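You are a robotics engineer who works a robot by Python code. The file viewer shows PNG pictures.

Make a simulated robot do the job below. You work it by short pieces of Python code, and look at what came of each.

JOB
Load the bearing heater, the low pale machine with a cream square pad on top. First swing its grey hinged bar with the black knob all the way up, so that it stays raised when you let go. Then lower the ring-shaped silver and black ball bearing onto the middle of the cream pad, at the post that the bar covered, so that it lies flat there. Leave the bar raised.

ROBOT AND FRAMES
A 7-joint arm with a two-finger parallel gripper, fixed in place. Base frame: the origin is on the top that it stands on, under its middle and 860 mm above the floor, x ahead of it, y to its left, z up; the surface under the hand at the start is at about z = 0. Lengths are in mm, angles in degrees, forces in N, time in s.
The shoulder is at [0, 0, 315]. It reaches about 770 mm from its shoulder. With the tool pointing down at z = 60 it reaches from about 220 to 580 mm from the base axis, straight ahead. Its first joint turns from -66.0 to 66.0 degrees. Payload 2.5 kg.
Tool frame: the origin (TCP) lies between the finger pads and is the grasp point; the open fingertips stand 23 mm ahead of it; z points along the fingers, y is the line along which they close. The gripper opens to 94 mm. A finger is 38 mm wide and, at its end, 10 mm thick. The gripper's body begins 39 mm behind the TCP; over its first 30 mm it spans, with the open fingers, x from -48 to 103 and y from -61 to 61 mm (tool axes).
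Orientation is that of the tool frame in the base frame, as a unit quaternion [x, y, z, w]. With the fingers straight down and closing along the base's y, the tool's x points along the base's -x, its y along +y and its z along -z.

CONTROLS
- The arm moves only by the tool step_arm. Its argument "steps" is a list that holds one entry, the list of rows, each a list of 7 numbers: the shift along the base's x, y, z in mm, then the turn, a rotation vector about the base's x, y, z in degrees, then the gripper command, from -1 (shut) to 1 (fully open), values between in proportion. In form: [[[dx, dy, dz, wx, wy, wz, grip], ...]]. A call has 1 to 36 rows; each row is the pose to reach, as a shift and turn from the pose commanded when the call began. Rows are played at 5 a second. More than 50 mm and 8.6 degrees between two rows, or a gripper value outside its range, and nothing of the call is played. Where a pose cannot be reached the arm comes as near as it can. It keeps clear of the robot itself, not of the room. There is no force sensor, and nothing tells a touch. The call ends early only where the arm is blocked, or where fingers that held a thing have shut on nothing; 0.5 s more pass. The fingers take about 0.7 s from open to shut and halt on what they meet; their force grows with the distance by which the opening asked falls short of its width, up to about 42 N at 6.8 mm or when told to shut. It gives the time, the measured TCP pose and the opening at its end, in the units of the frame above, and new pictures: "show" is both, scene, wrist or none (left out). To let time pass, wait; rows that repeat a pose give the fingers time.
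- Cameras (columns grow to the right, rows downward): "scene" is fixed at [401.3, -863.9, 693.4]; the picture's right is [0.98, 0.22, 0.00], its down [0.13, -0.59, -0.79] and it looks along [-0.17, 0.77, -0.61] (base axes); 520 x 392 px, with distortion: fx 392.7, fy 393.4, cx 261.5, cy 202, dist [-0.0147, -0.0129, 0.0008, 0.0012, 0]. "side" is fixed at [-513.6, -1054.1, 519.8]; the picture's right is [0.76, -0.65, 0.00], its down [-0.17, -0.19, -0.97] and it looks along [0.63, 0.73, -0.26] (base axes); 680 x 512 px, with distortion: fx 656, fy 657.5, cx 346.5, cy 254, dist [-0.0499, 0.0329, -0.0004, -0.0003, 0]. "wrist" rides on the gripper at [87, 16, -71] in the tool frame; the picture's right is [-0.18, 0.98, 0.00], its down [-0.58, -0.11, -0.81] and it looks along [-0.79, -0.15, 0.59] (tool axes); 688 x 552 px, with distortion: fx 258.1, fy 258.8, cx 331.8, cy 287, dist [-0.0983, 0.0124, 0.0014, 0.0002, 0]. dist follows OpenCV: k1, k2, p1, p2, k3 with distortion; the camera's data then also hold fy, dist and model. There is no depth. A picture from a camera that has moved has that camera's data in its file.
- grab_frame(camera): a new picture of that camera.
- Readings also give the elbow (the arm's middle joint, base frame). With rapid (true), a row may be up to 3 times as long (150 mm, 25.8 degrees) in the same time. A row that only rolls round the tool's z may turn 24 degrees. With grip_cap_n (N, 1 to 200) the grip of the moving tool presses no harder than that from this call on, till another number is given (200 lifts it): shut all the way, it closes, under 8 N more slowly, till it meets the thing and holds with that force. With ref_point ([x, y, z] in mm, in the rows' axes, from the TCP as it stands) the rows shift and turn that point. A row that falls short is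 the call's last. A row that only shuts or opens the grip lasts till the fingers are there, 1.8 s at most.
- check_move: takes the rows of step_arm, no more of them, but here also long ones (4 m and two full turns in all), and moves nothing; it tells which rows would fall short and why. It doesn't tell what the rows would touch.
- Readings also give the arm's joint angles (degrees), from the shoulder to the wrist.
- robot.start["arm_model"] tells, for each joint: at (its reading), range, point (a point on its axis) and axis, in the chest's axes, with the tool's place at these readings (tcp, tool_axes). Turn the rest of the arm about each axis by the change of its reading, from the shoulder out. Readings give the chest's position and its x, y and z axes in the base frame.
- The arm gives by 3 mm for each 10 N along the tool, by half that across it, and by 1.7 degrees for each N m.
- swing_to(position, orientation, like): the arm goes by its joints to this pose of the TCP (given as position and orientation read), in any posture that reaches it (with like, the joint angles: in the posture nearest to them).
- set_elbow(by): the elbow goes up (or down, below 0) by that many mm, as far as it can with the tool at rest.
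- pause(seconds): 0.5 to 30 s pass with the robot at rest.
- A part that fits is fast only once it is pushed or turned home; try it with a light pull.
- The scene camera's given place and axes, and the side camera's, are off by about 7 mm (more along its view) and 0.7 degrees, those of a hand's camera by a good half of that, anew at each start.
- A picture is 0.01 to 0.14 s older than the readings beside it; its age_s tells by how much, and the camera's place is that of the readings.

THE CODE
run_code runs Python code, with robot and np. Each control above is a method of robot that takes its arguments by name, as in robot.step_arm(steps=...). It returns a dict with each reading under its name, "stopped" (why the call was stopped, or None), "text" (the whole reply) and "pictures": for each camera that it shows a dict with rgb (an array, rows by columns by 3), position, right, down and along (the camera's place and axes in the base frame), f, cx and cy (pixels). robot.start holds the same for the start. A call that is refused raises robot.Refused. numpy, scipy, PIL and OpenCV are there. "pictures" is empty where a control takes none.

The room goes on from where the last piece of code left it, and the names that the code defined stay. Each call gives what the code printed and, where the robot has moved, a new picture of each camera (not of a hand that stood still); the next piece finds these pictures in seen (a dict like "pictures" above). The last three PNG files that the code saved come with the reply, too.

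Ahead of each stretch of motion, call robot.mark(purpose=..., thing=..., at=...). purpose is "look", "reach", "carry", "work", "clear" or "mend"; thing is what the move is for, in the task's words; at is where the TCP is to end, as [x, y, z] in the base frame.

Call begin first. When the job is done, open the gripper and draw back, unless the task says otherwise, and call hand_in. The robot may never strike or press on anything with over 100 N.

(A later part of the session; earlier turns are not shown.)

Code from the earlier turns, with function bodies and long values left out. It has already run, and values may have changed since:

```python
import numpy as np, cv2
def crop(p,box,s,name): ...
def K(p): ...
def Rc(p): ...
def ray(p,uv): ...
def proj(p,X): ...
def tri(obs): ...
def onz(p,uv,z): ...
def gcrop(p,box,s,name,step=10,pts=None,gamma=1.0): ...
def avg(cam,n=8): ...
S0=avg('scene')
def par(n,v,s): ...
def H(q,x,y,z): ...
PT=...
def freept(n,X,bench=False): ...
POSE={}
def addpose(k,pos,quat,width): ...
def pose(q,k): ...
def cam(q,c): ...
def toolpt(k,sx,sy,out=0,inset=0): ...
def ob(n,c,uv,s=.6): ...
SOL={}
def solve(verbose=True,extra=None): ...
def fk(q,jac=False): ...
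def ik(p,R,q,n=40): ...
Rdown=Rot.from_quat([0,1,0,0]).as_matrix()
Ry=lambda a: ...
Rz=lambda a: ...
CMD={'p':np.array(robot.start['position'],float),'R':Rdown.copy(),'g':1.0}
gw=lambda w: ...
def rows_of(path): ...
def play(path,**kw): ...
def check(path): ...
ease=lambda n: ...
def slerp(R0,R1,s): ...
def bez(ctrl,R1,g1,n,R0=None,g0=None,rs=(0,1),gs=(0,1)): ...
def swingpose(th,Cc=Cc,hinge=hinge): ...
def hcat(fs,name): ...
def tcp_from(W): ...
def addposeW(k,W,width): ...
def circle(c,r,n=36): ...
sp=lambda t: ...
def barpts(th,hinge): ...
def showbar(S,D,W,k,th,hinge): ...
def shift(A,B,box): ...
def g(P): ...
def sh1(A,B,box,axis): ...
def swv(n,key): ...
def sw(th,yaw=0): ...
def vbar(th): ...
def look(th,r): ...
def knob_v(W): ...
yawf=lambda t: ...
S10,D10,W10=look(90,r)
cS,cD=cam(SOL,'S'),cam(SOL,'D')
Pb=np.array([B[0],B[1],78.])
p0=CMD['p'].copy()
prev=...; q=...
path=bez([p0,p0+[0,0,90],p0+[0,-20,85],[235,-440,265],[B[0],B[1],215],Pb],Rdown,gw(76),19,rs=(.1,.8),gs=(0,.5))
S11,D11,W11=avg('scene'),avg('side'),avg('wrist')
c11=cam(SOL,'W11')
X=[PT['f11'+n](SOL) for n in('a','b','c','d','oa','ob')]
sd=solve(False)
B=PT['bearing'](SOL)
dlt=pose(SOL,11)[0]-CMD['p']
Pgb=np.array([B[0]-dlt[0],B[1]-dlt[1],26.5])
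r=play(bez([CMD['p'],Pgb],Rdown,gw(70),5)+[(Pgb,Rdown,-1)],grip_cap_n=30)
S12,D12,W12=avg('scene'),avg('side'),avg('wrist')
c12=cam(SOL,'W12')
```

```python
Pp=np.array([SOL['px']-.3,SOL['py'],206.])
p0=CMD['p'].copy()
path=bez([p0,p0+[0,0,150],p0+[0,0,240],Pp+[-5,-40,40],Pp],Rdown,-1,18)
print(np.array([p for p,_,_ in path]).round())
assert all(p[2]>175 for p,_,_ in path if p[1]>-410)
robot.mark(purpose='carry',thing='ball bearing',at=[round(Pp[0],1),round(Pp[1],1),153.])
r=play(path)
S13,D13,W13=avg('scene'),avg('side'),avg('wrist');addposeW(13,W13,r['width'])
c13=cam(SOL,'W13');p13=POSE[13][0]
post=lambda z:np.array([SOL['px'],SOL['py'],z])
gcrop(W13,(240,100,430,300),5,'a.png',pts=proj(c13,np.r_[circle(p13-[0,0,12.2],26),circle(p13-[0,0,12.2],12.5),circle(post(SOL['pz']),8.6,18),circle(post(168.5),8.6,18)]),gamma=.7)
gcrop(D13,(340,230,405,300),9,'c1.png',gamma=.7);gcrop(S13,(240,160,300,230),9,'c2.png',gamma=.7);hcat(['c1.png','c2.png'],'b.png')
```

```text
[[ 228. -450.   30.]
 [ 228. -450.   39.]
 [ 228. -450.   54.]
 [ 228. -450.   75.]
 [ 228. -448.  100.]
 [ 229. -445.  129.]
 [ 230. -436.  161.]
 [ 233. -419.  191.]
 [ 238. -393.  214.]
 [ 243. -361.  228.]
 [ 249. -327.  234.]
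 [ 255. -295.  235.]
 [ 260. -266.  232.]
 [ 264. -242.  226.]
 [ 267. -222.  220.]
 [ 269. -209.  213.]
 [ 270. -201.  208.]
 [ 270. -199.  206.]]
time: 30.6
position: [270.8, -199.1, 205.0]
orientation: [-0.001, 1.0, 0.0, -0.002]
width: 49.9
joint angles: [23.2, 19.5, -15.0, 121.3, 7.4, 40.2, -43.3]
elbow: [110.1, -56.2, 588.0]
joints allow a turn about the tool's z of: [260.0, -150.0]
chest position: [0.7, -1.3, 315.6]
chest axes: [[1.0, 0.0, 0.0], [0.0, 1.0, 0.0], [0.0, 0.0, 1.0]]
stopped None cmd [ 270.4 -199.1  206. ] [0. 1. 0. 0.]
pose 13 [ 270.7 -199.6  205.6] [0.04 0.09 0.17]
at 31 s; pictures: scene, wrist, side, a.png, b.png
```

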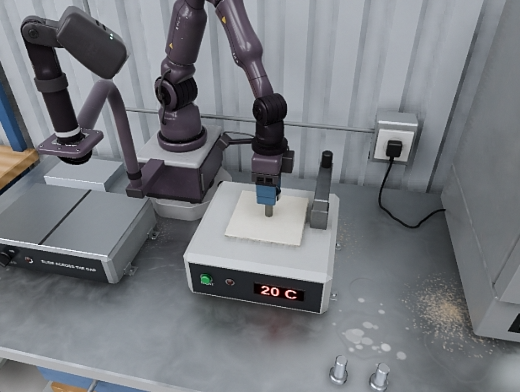

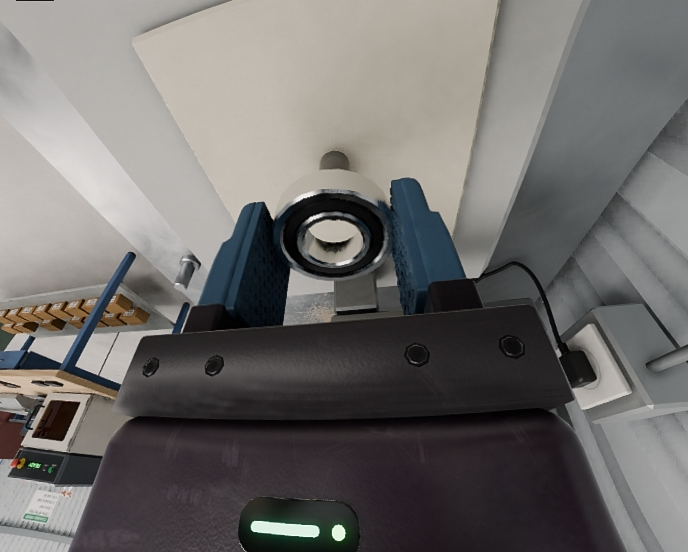

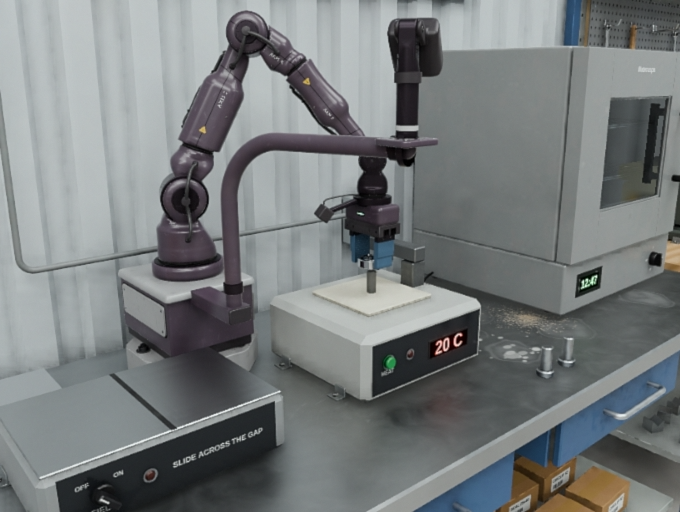

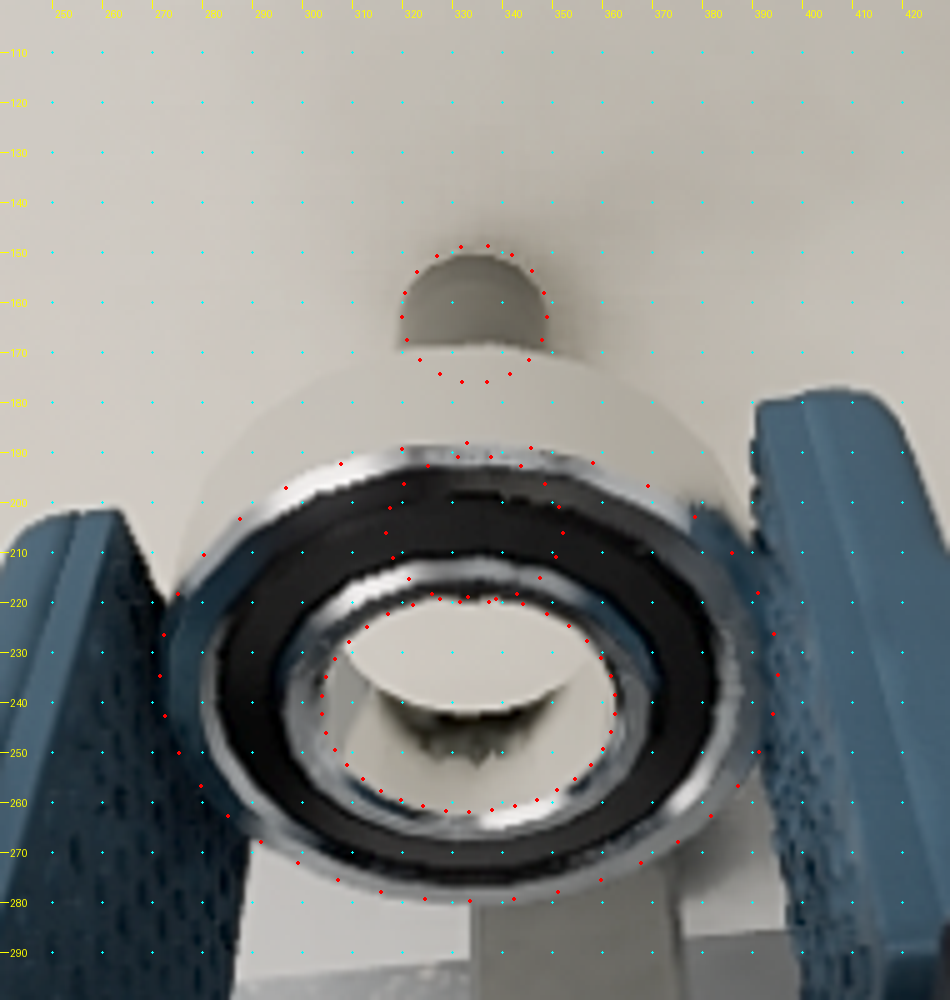

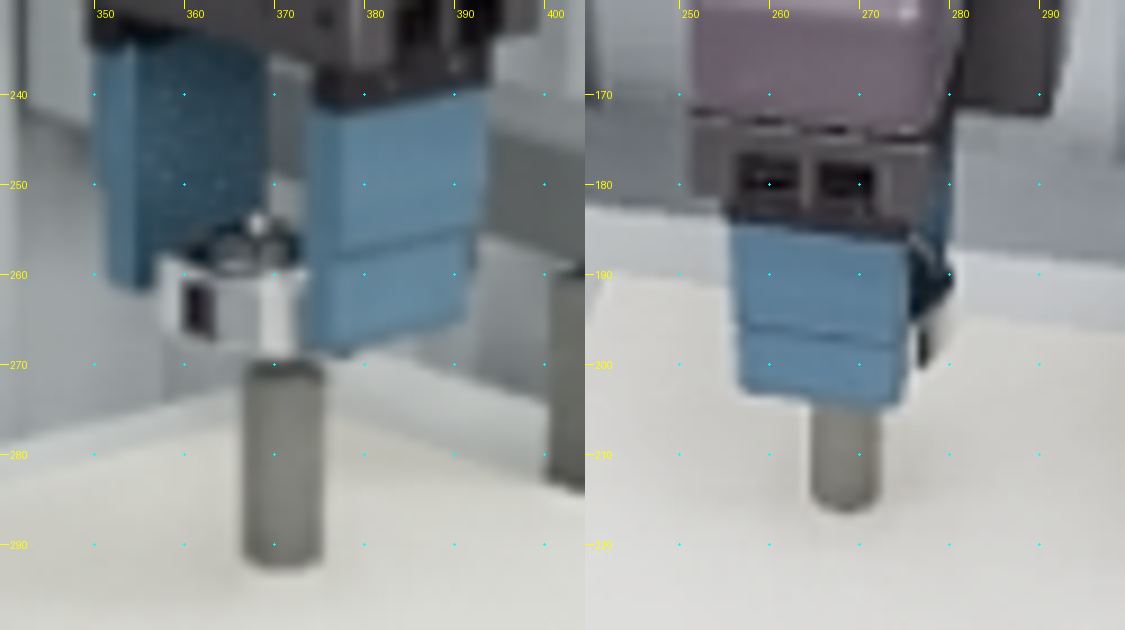

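```python
Pd=np.array([Pp[0]+.5,Pp[1]+.5,152.6])
robot.mark(purpose='carry',thing='ball bearing',at=Pd.round(1).tolist())
r=play(bez([CMD['p'],Pd],Rdown,-1,9))
S14,D14,W14=avg('scene'),avg('side'),avg('wrist');addposeW(14,W14,r['width'])
c14=cam(SOL,'W14');p14=POSE[14][0]
gcrop(W14,(240,130,430,330),5,'a.png',pts=proj(c14,np.r_[circle(p14-[0,0,12.2],26),circle(post(SOL['pz']),26),circle(post(168.5),8.6,18)]),gamma=.7)
gcrop(D14,(340,245,405,315),9,'c1.png',gamma=.7);gcrop(S14,(240,170,300,240),9,'c2.png',gamma=.7);hcat(['c1.png','c2.png'],'b.png')
```

```text
time: 32.6
position: [270.5, -199.3, 153.1]
orientation: [-0.001, 1.0, -0.001, -0.002]
width: 49.9
joint angles: [23.7, 27.8, -14.5, 122.5, 12.7, 31.1, -47.8]
elbow: [145.2, -71.9, 569.5]
joints allow a turn about the tool's z of: [260.0, -160.0]
chest position: [0.7, -1.3, 315.6]
chest axes: [[1.0, 0.0, 0.0], [0.0, 1.0, 0.0], [0.0, 0.0, 1.0]]
stopped None cmd [ 270.9 -198.6  152.6] [0. 1. 0. 0.]
pose 14 [ 271.5 -198.2  152.9] [-0.03  0.14  0.2 ]
at 33 s; pictures: scene, wrist, side, a.png, b.png
```

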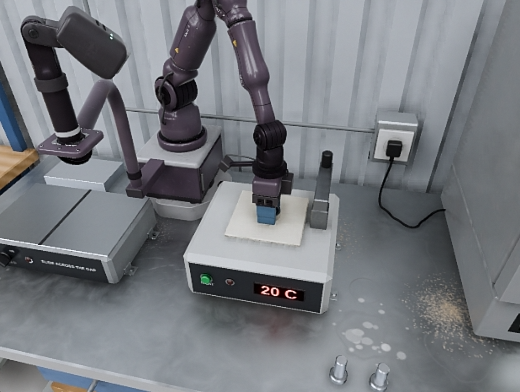

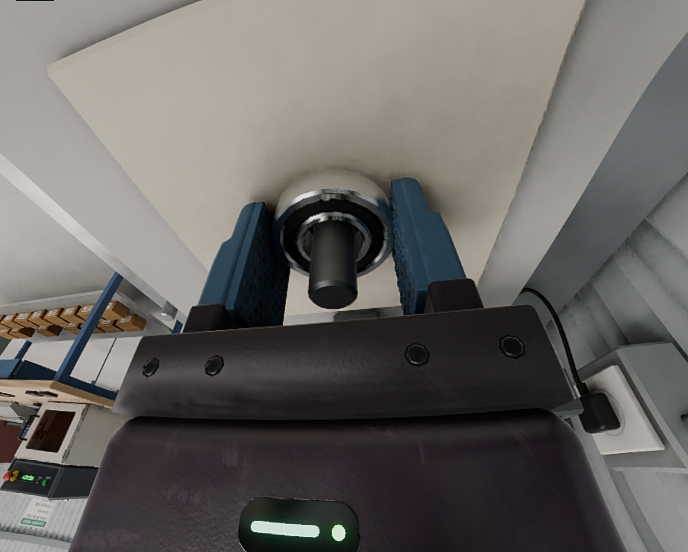

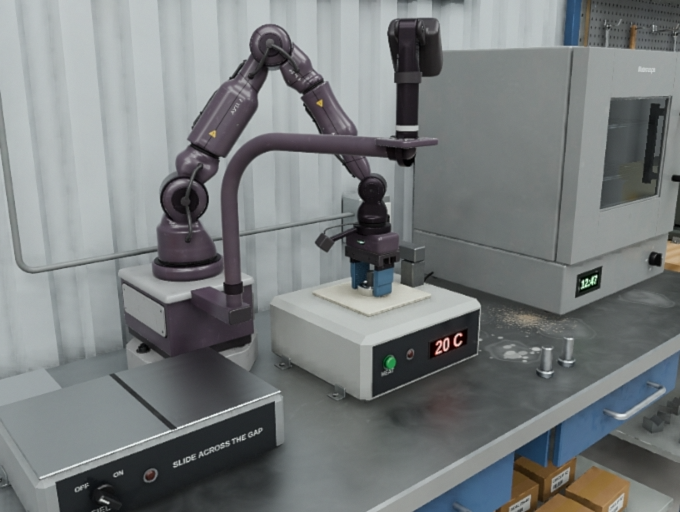

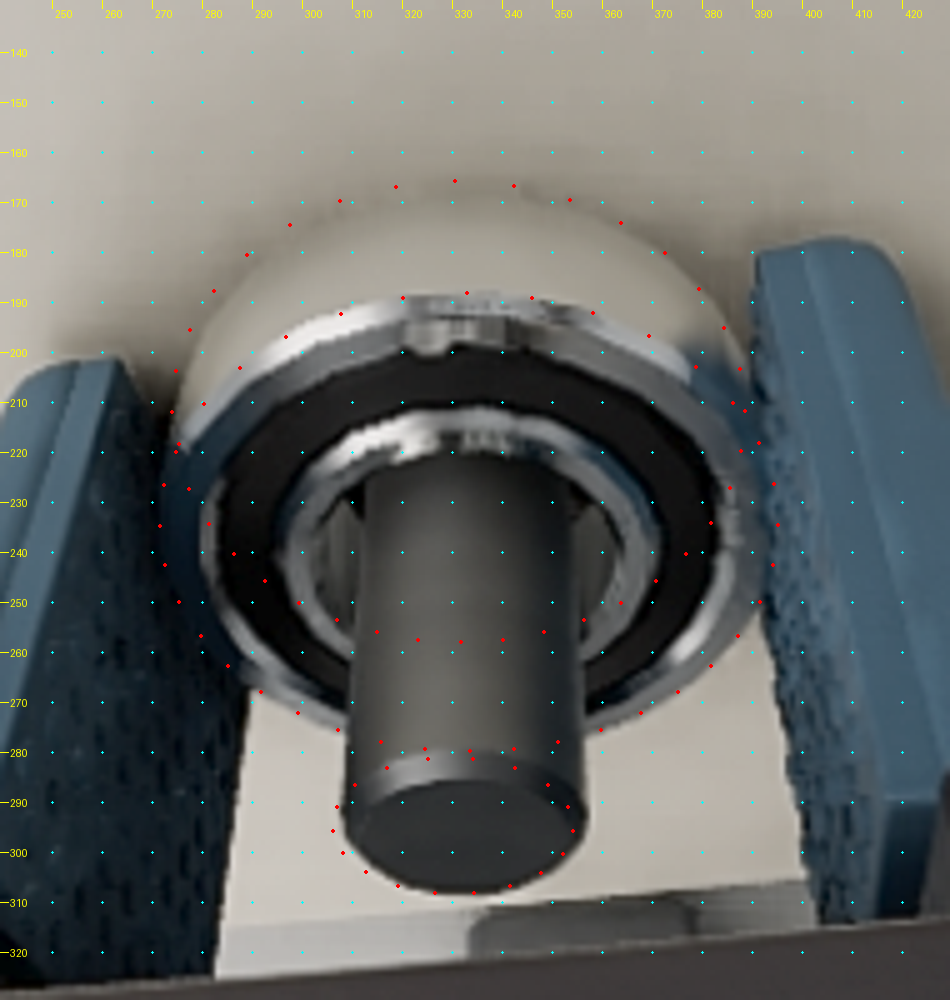

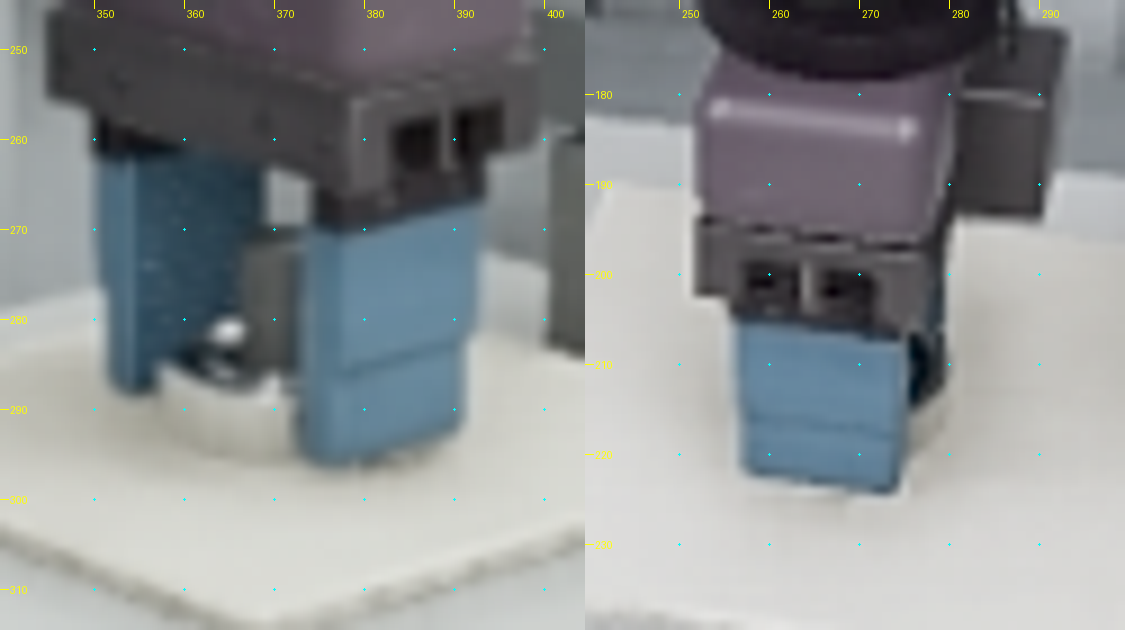

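```python
Pu=Pd+[0,0,150]
robot.mark(purpose='clear',thing='ball bearing',at=Pu.round(1).tolist())
r=play([(Pd,Rdown,gw(76))]+bez([Pd,Pu],Rdown,1,8,g0=gw(76)))
S15,D15,W15=avg('scene'),avg('side'),avg('wrist');addposeW(15,W15,r['width'])
c15=cam(SOL,'W15')
X=np.r_[circle(post(SOL['pz']+14.5),25.5,18),vbar(90)]
gcrop(W15,(220,40,520,300),4,'a.png',pts=proj(c15,X),gamma=.8,step=20)
gcrop(D15,(305,205,440,320),8,'b.png',pts=proj(cD,X))
gcrop(S15,(215,140,350,255),8,'c.png',pts=proj(cS,X))
print('bar',shift(S11,S15,(312,146,340,195)),'pins',shift(S0,S15,(325,350,395,391)),'heater',shift(S0,S15,(185,250,330,315)))
```

```text
time: 35.0
position: [269.9, -198.5, 302.7]
orientation: [-0.001, 1.0, -0.001, -0.001]
width: 91.8
joint angles: [18.8, 7.8, -18.9, 114.3, 2.8, 58.3, -39.2]
elbow: [59.9, -32.8, 609.1]
joints allow a turn about the tool's z of: [270.0, -130.0]
chest position: [0.7, -1.3, 315.6]
chest axes: [[1.0, 0.0, 0.0], [0.0, 1.0, 0.0], [0.0, 0.0, 1.0]]
stopped None cmd [ 270.9 -198.6  302.6] [0. 1. 0. 0.]
pose 15 [ 269.1 -196.7  303.6] [ 0.16 -0.05  0.15]
bar (0.998, array([-0.02,  0.02], dtype=float32)) pins (0.994, array([0.03, 0.03], dtype=float32)) heater (1.0, array([-0., -0.], dtype=float32))
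at 35 s; pictures: scene, wrist, side, a.png, b.png, c.png
```

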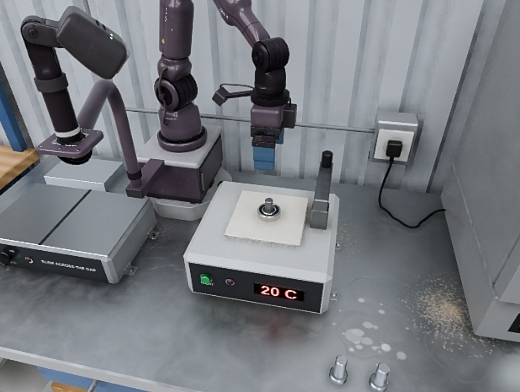

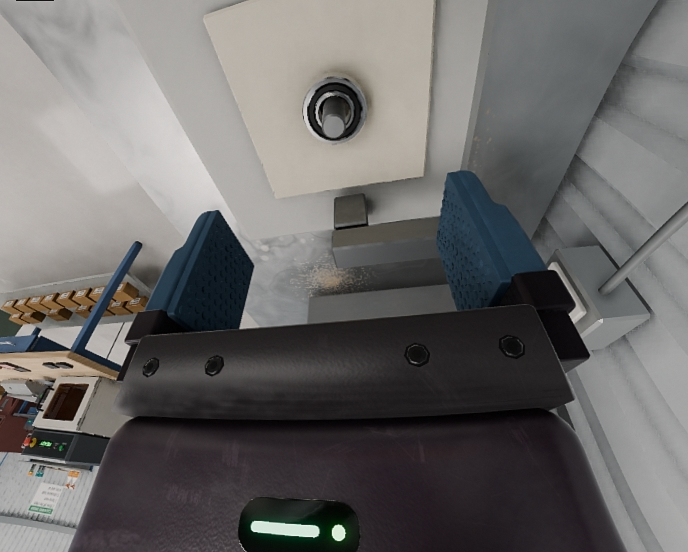

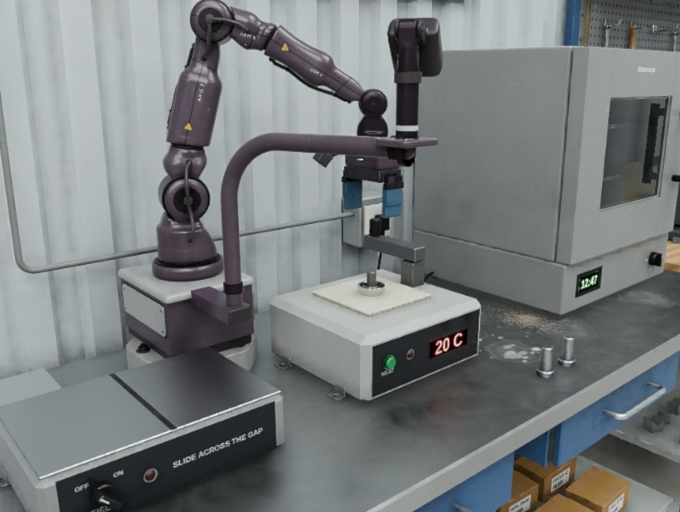

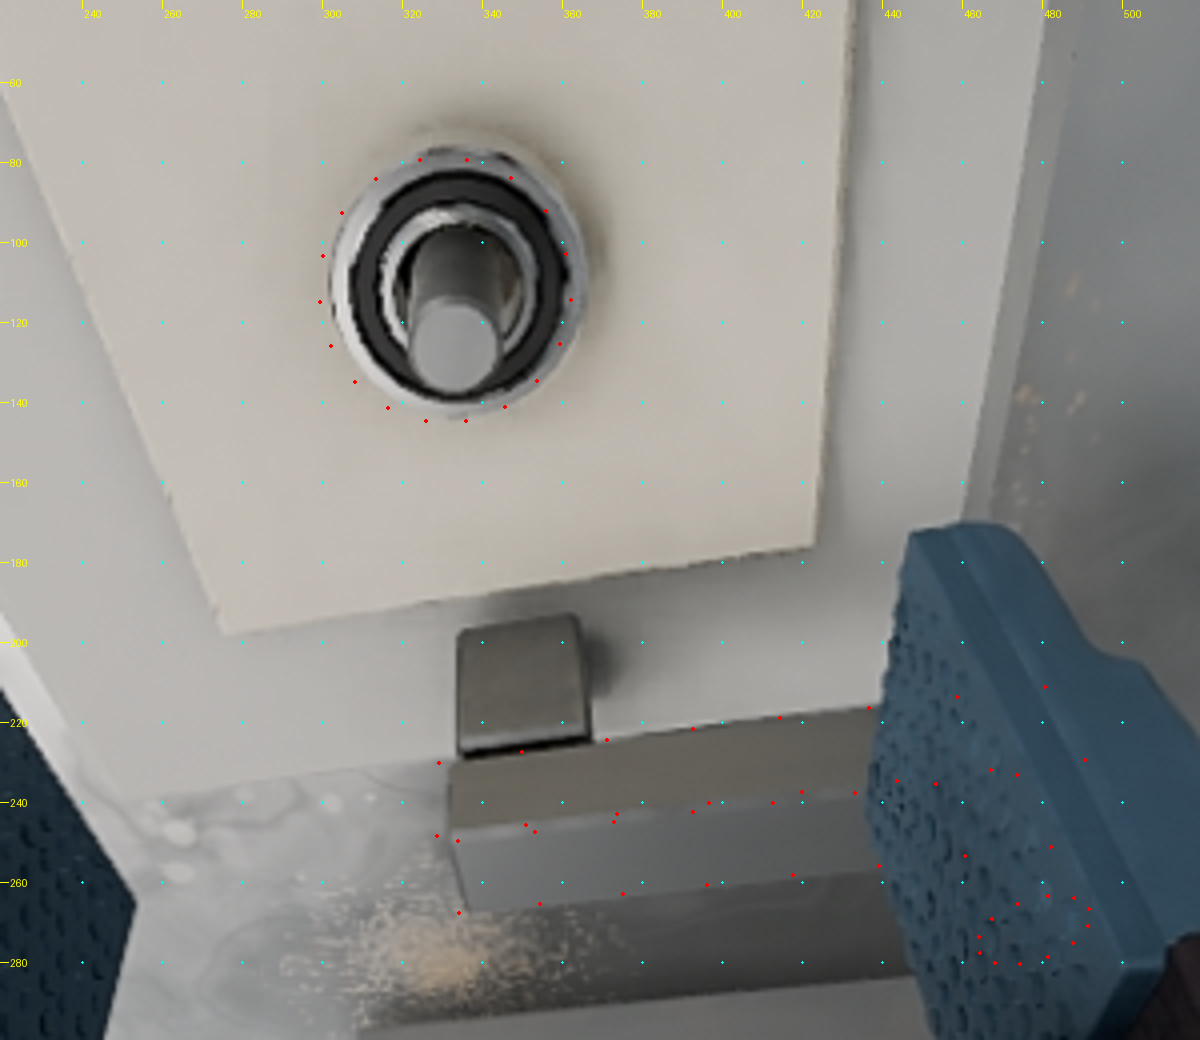

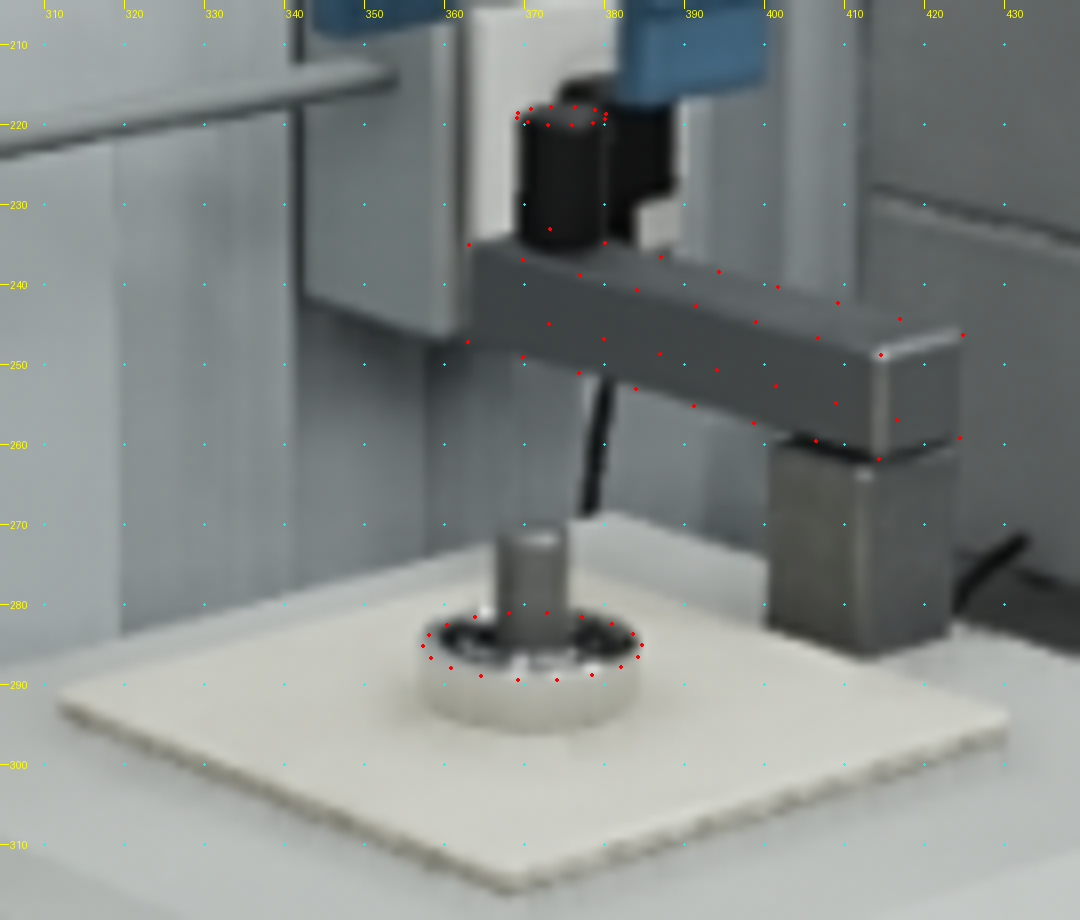

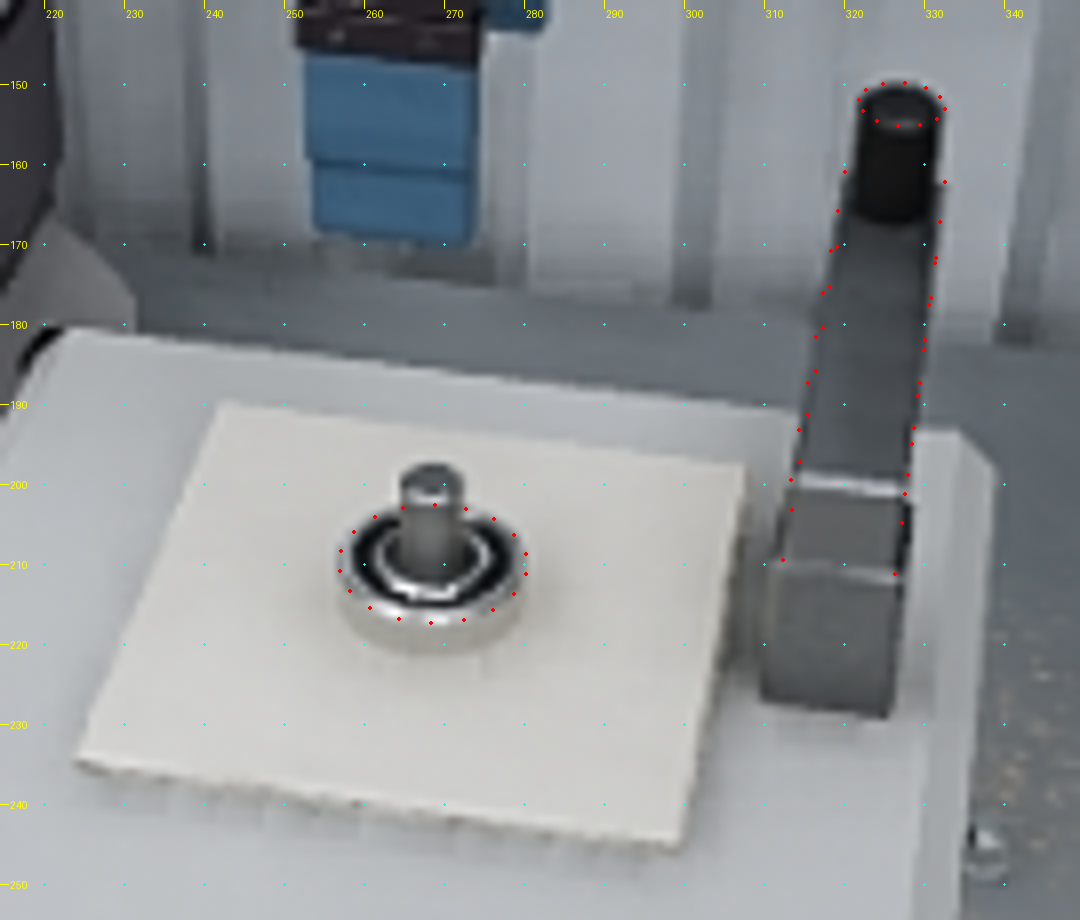

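Request:
hand_in()

```text
Handed in.
```

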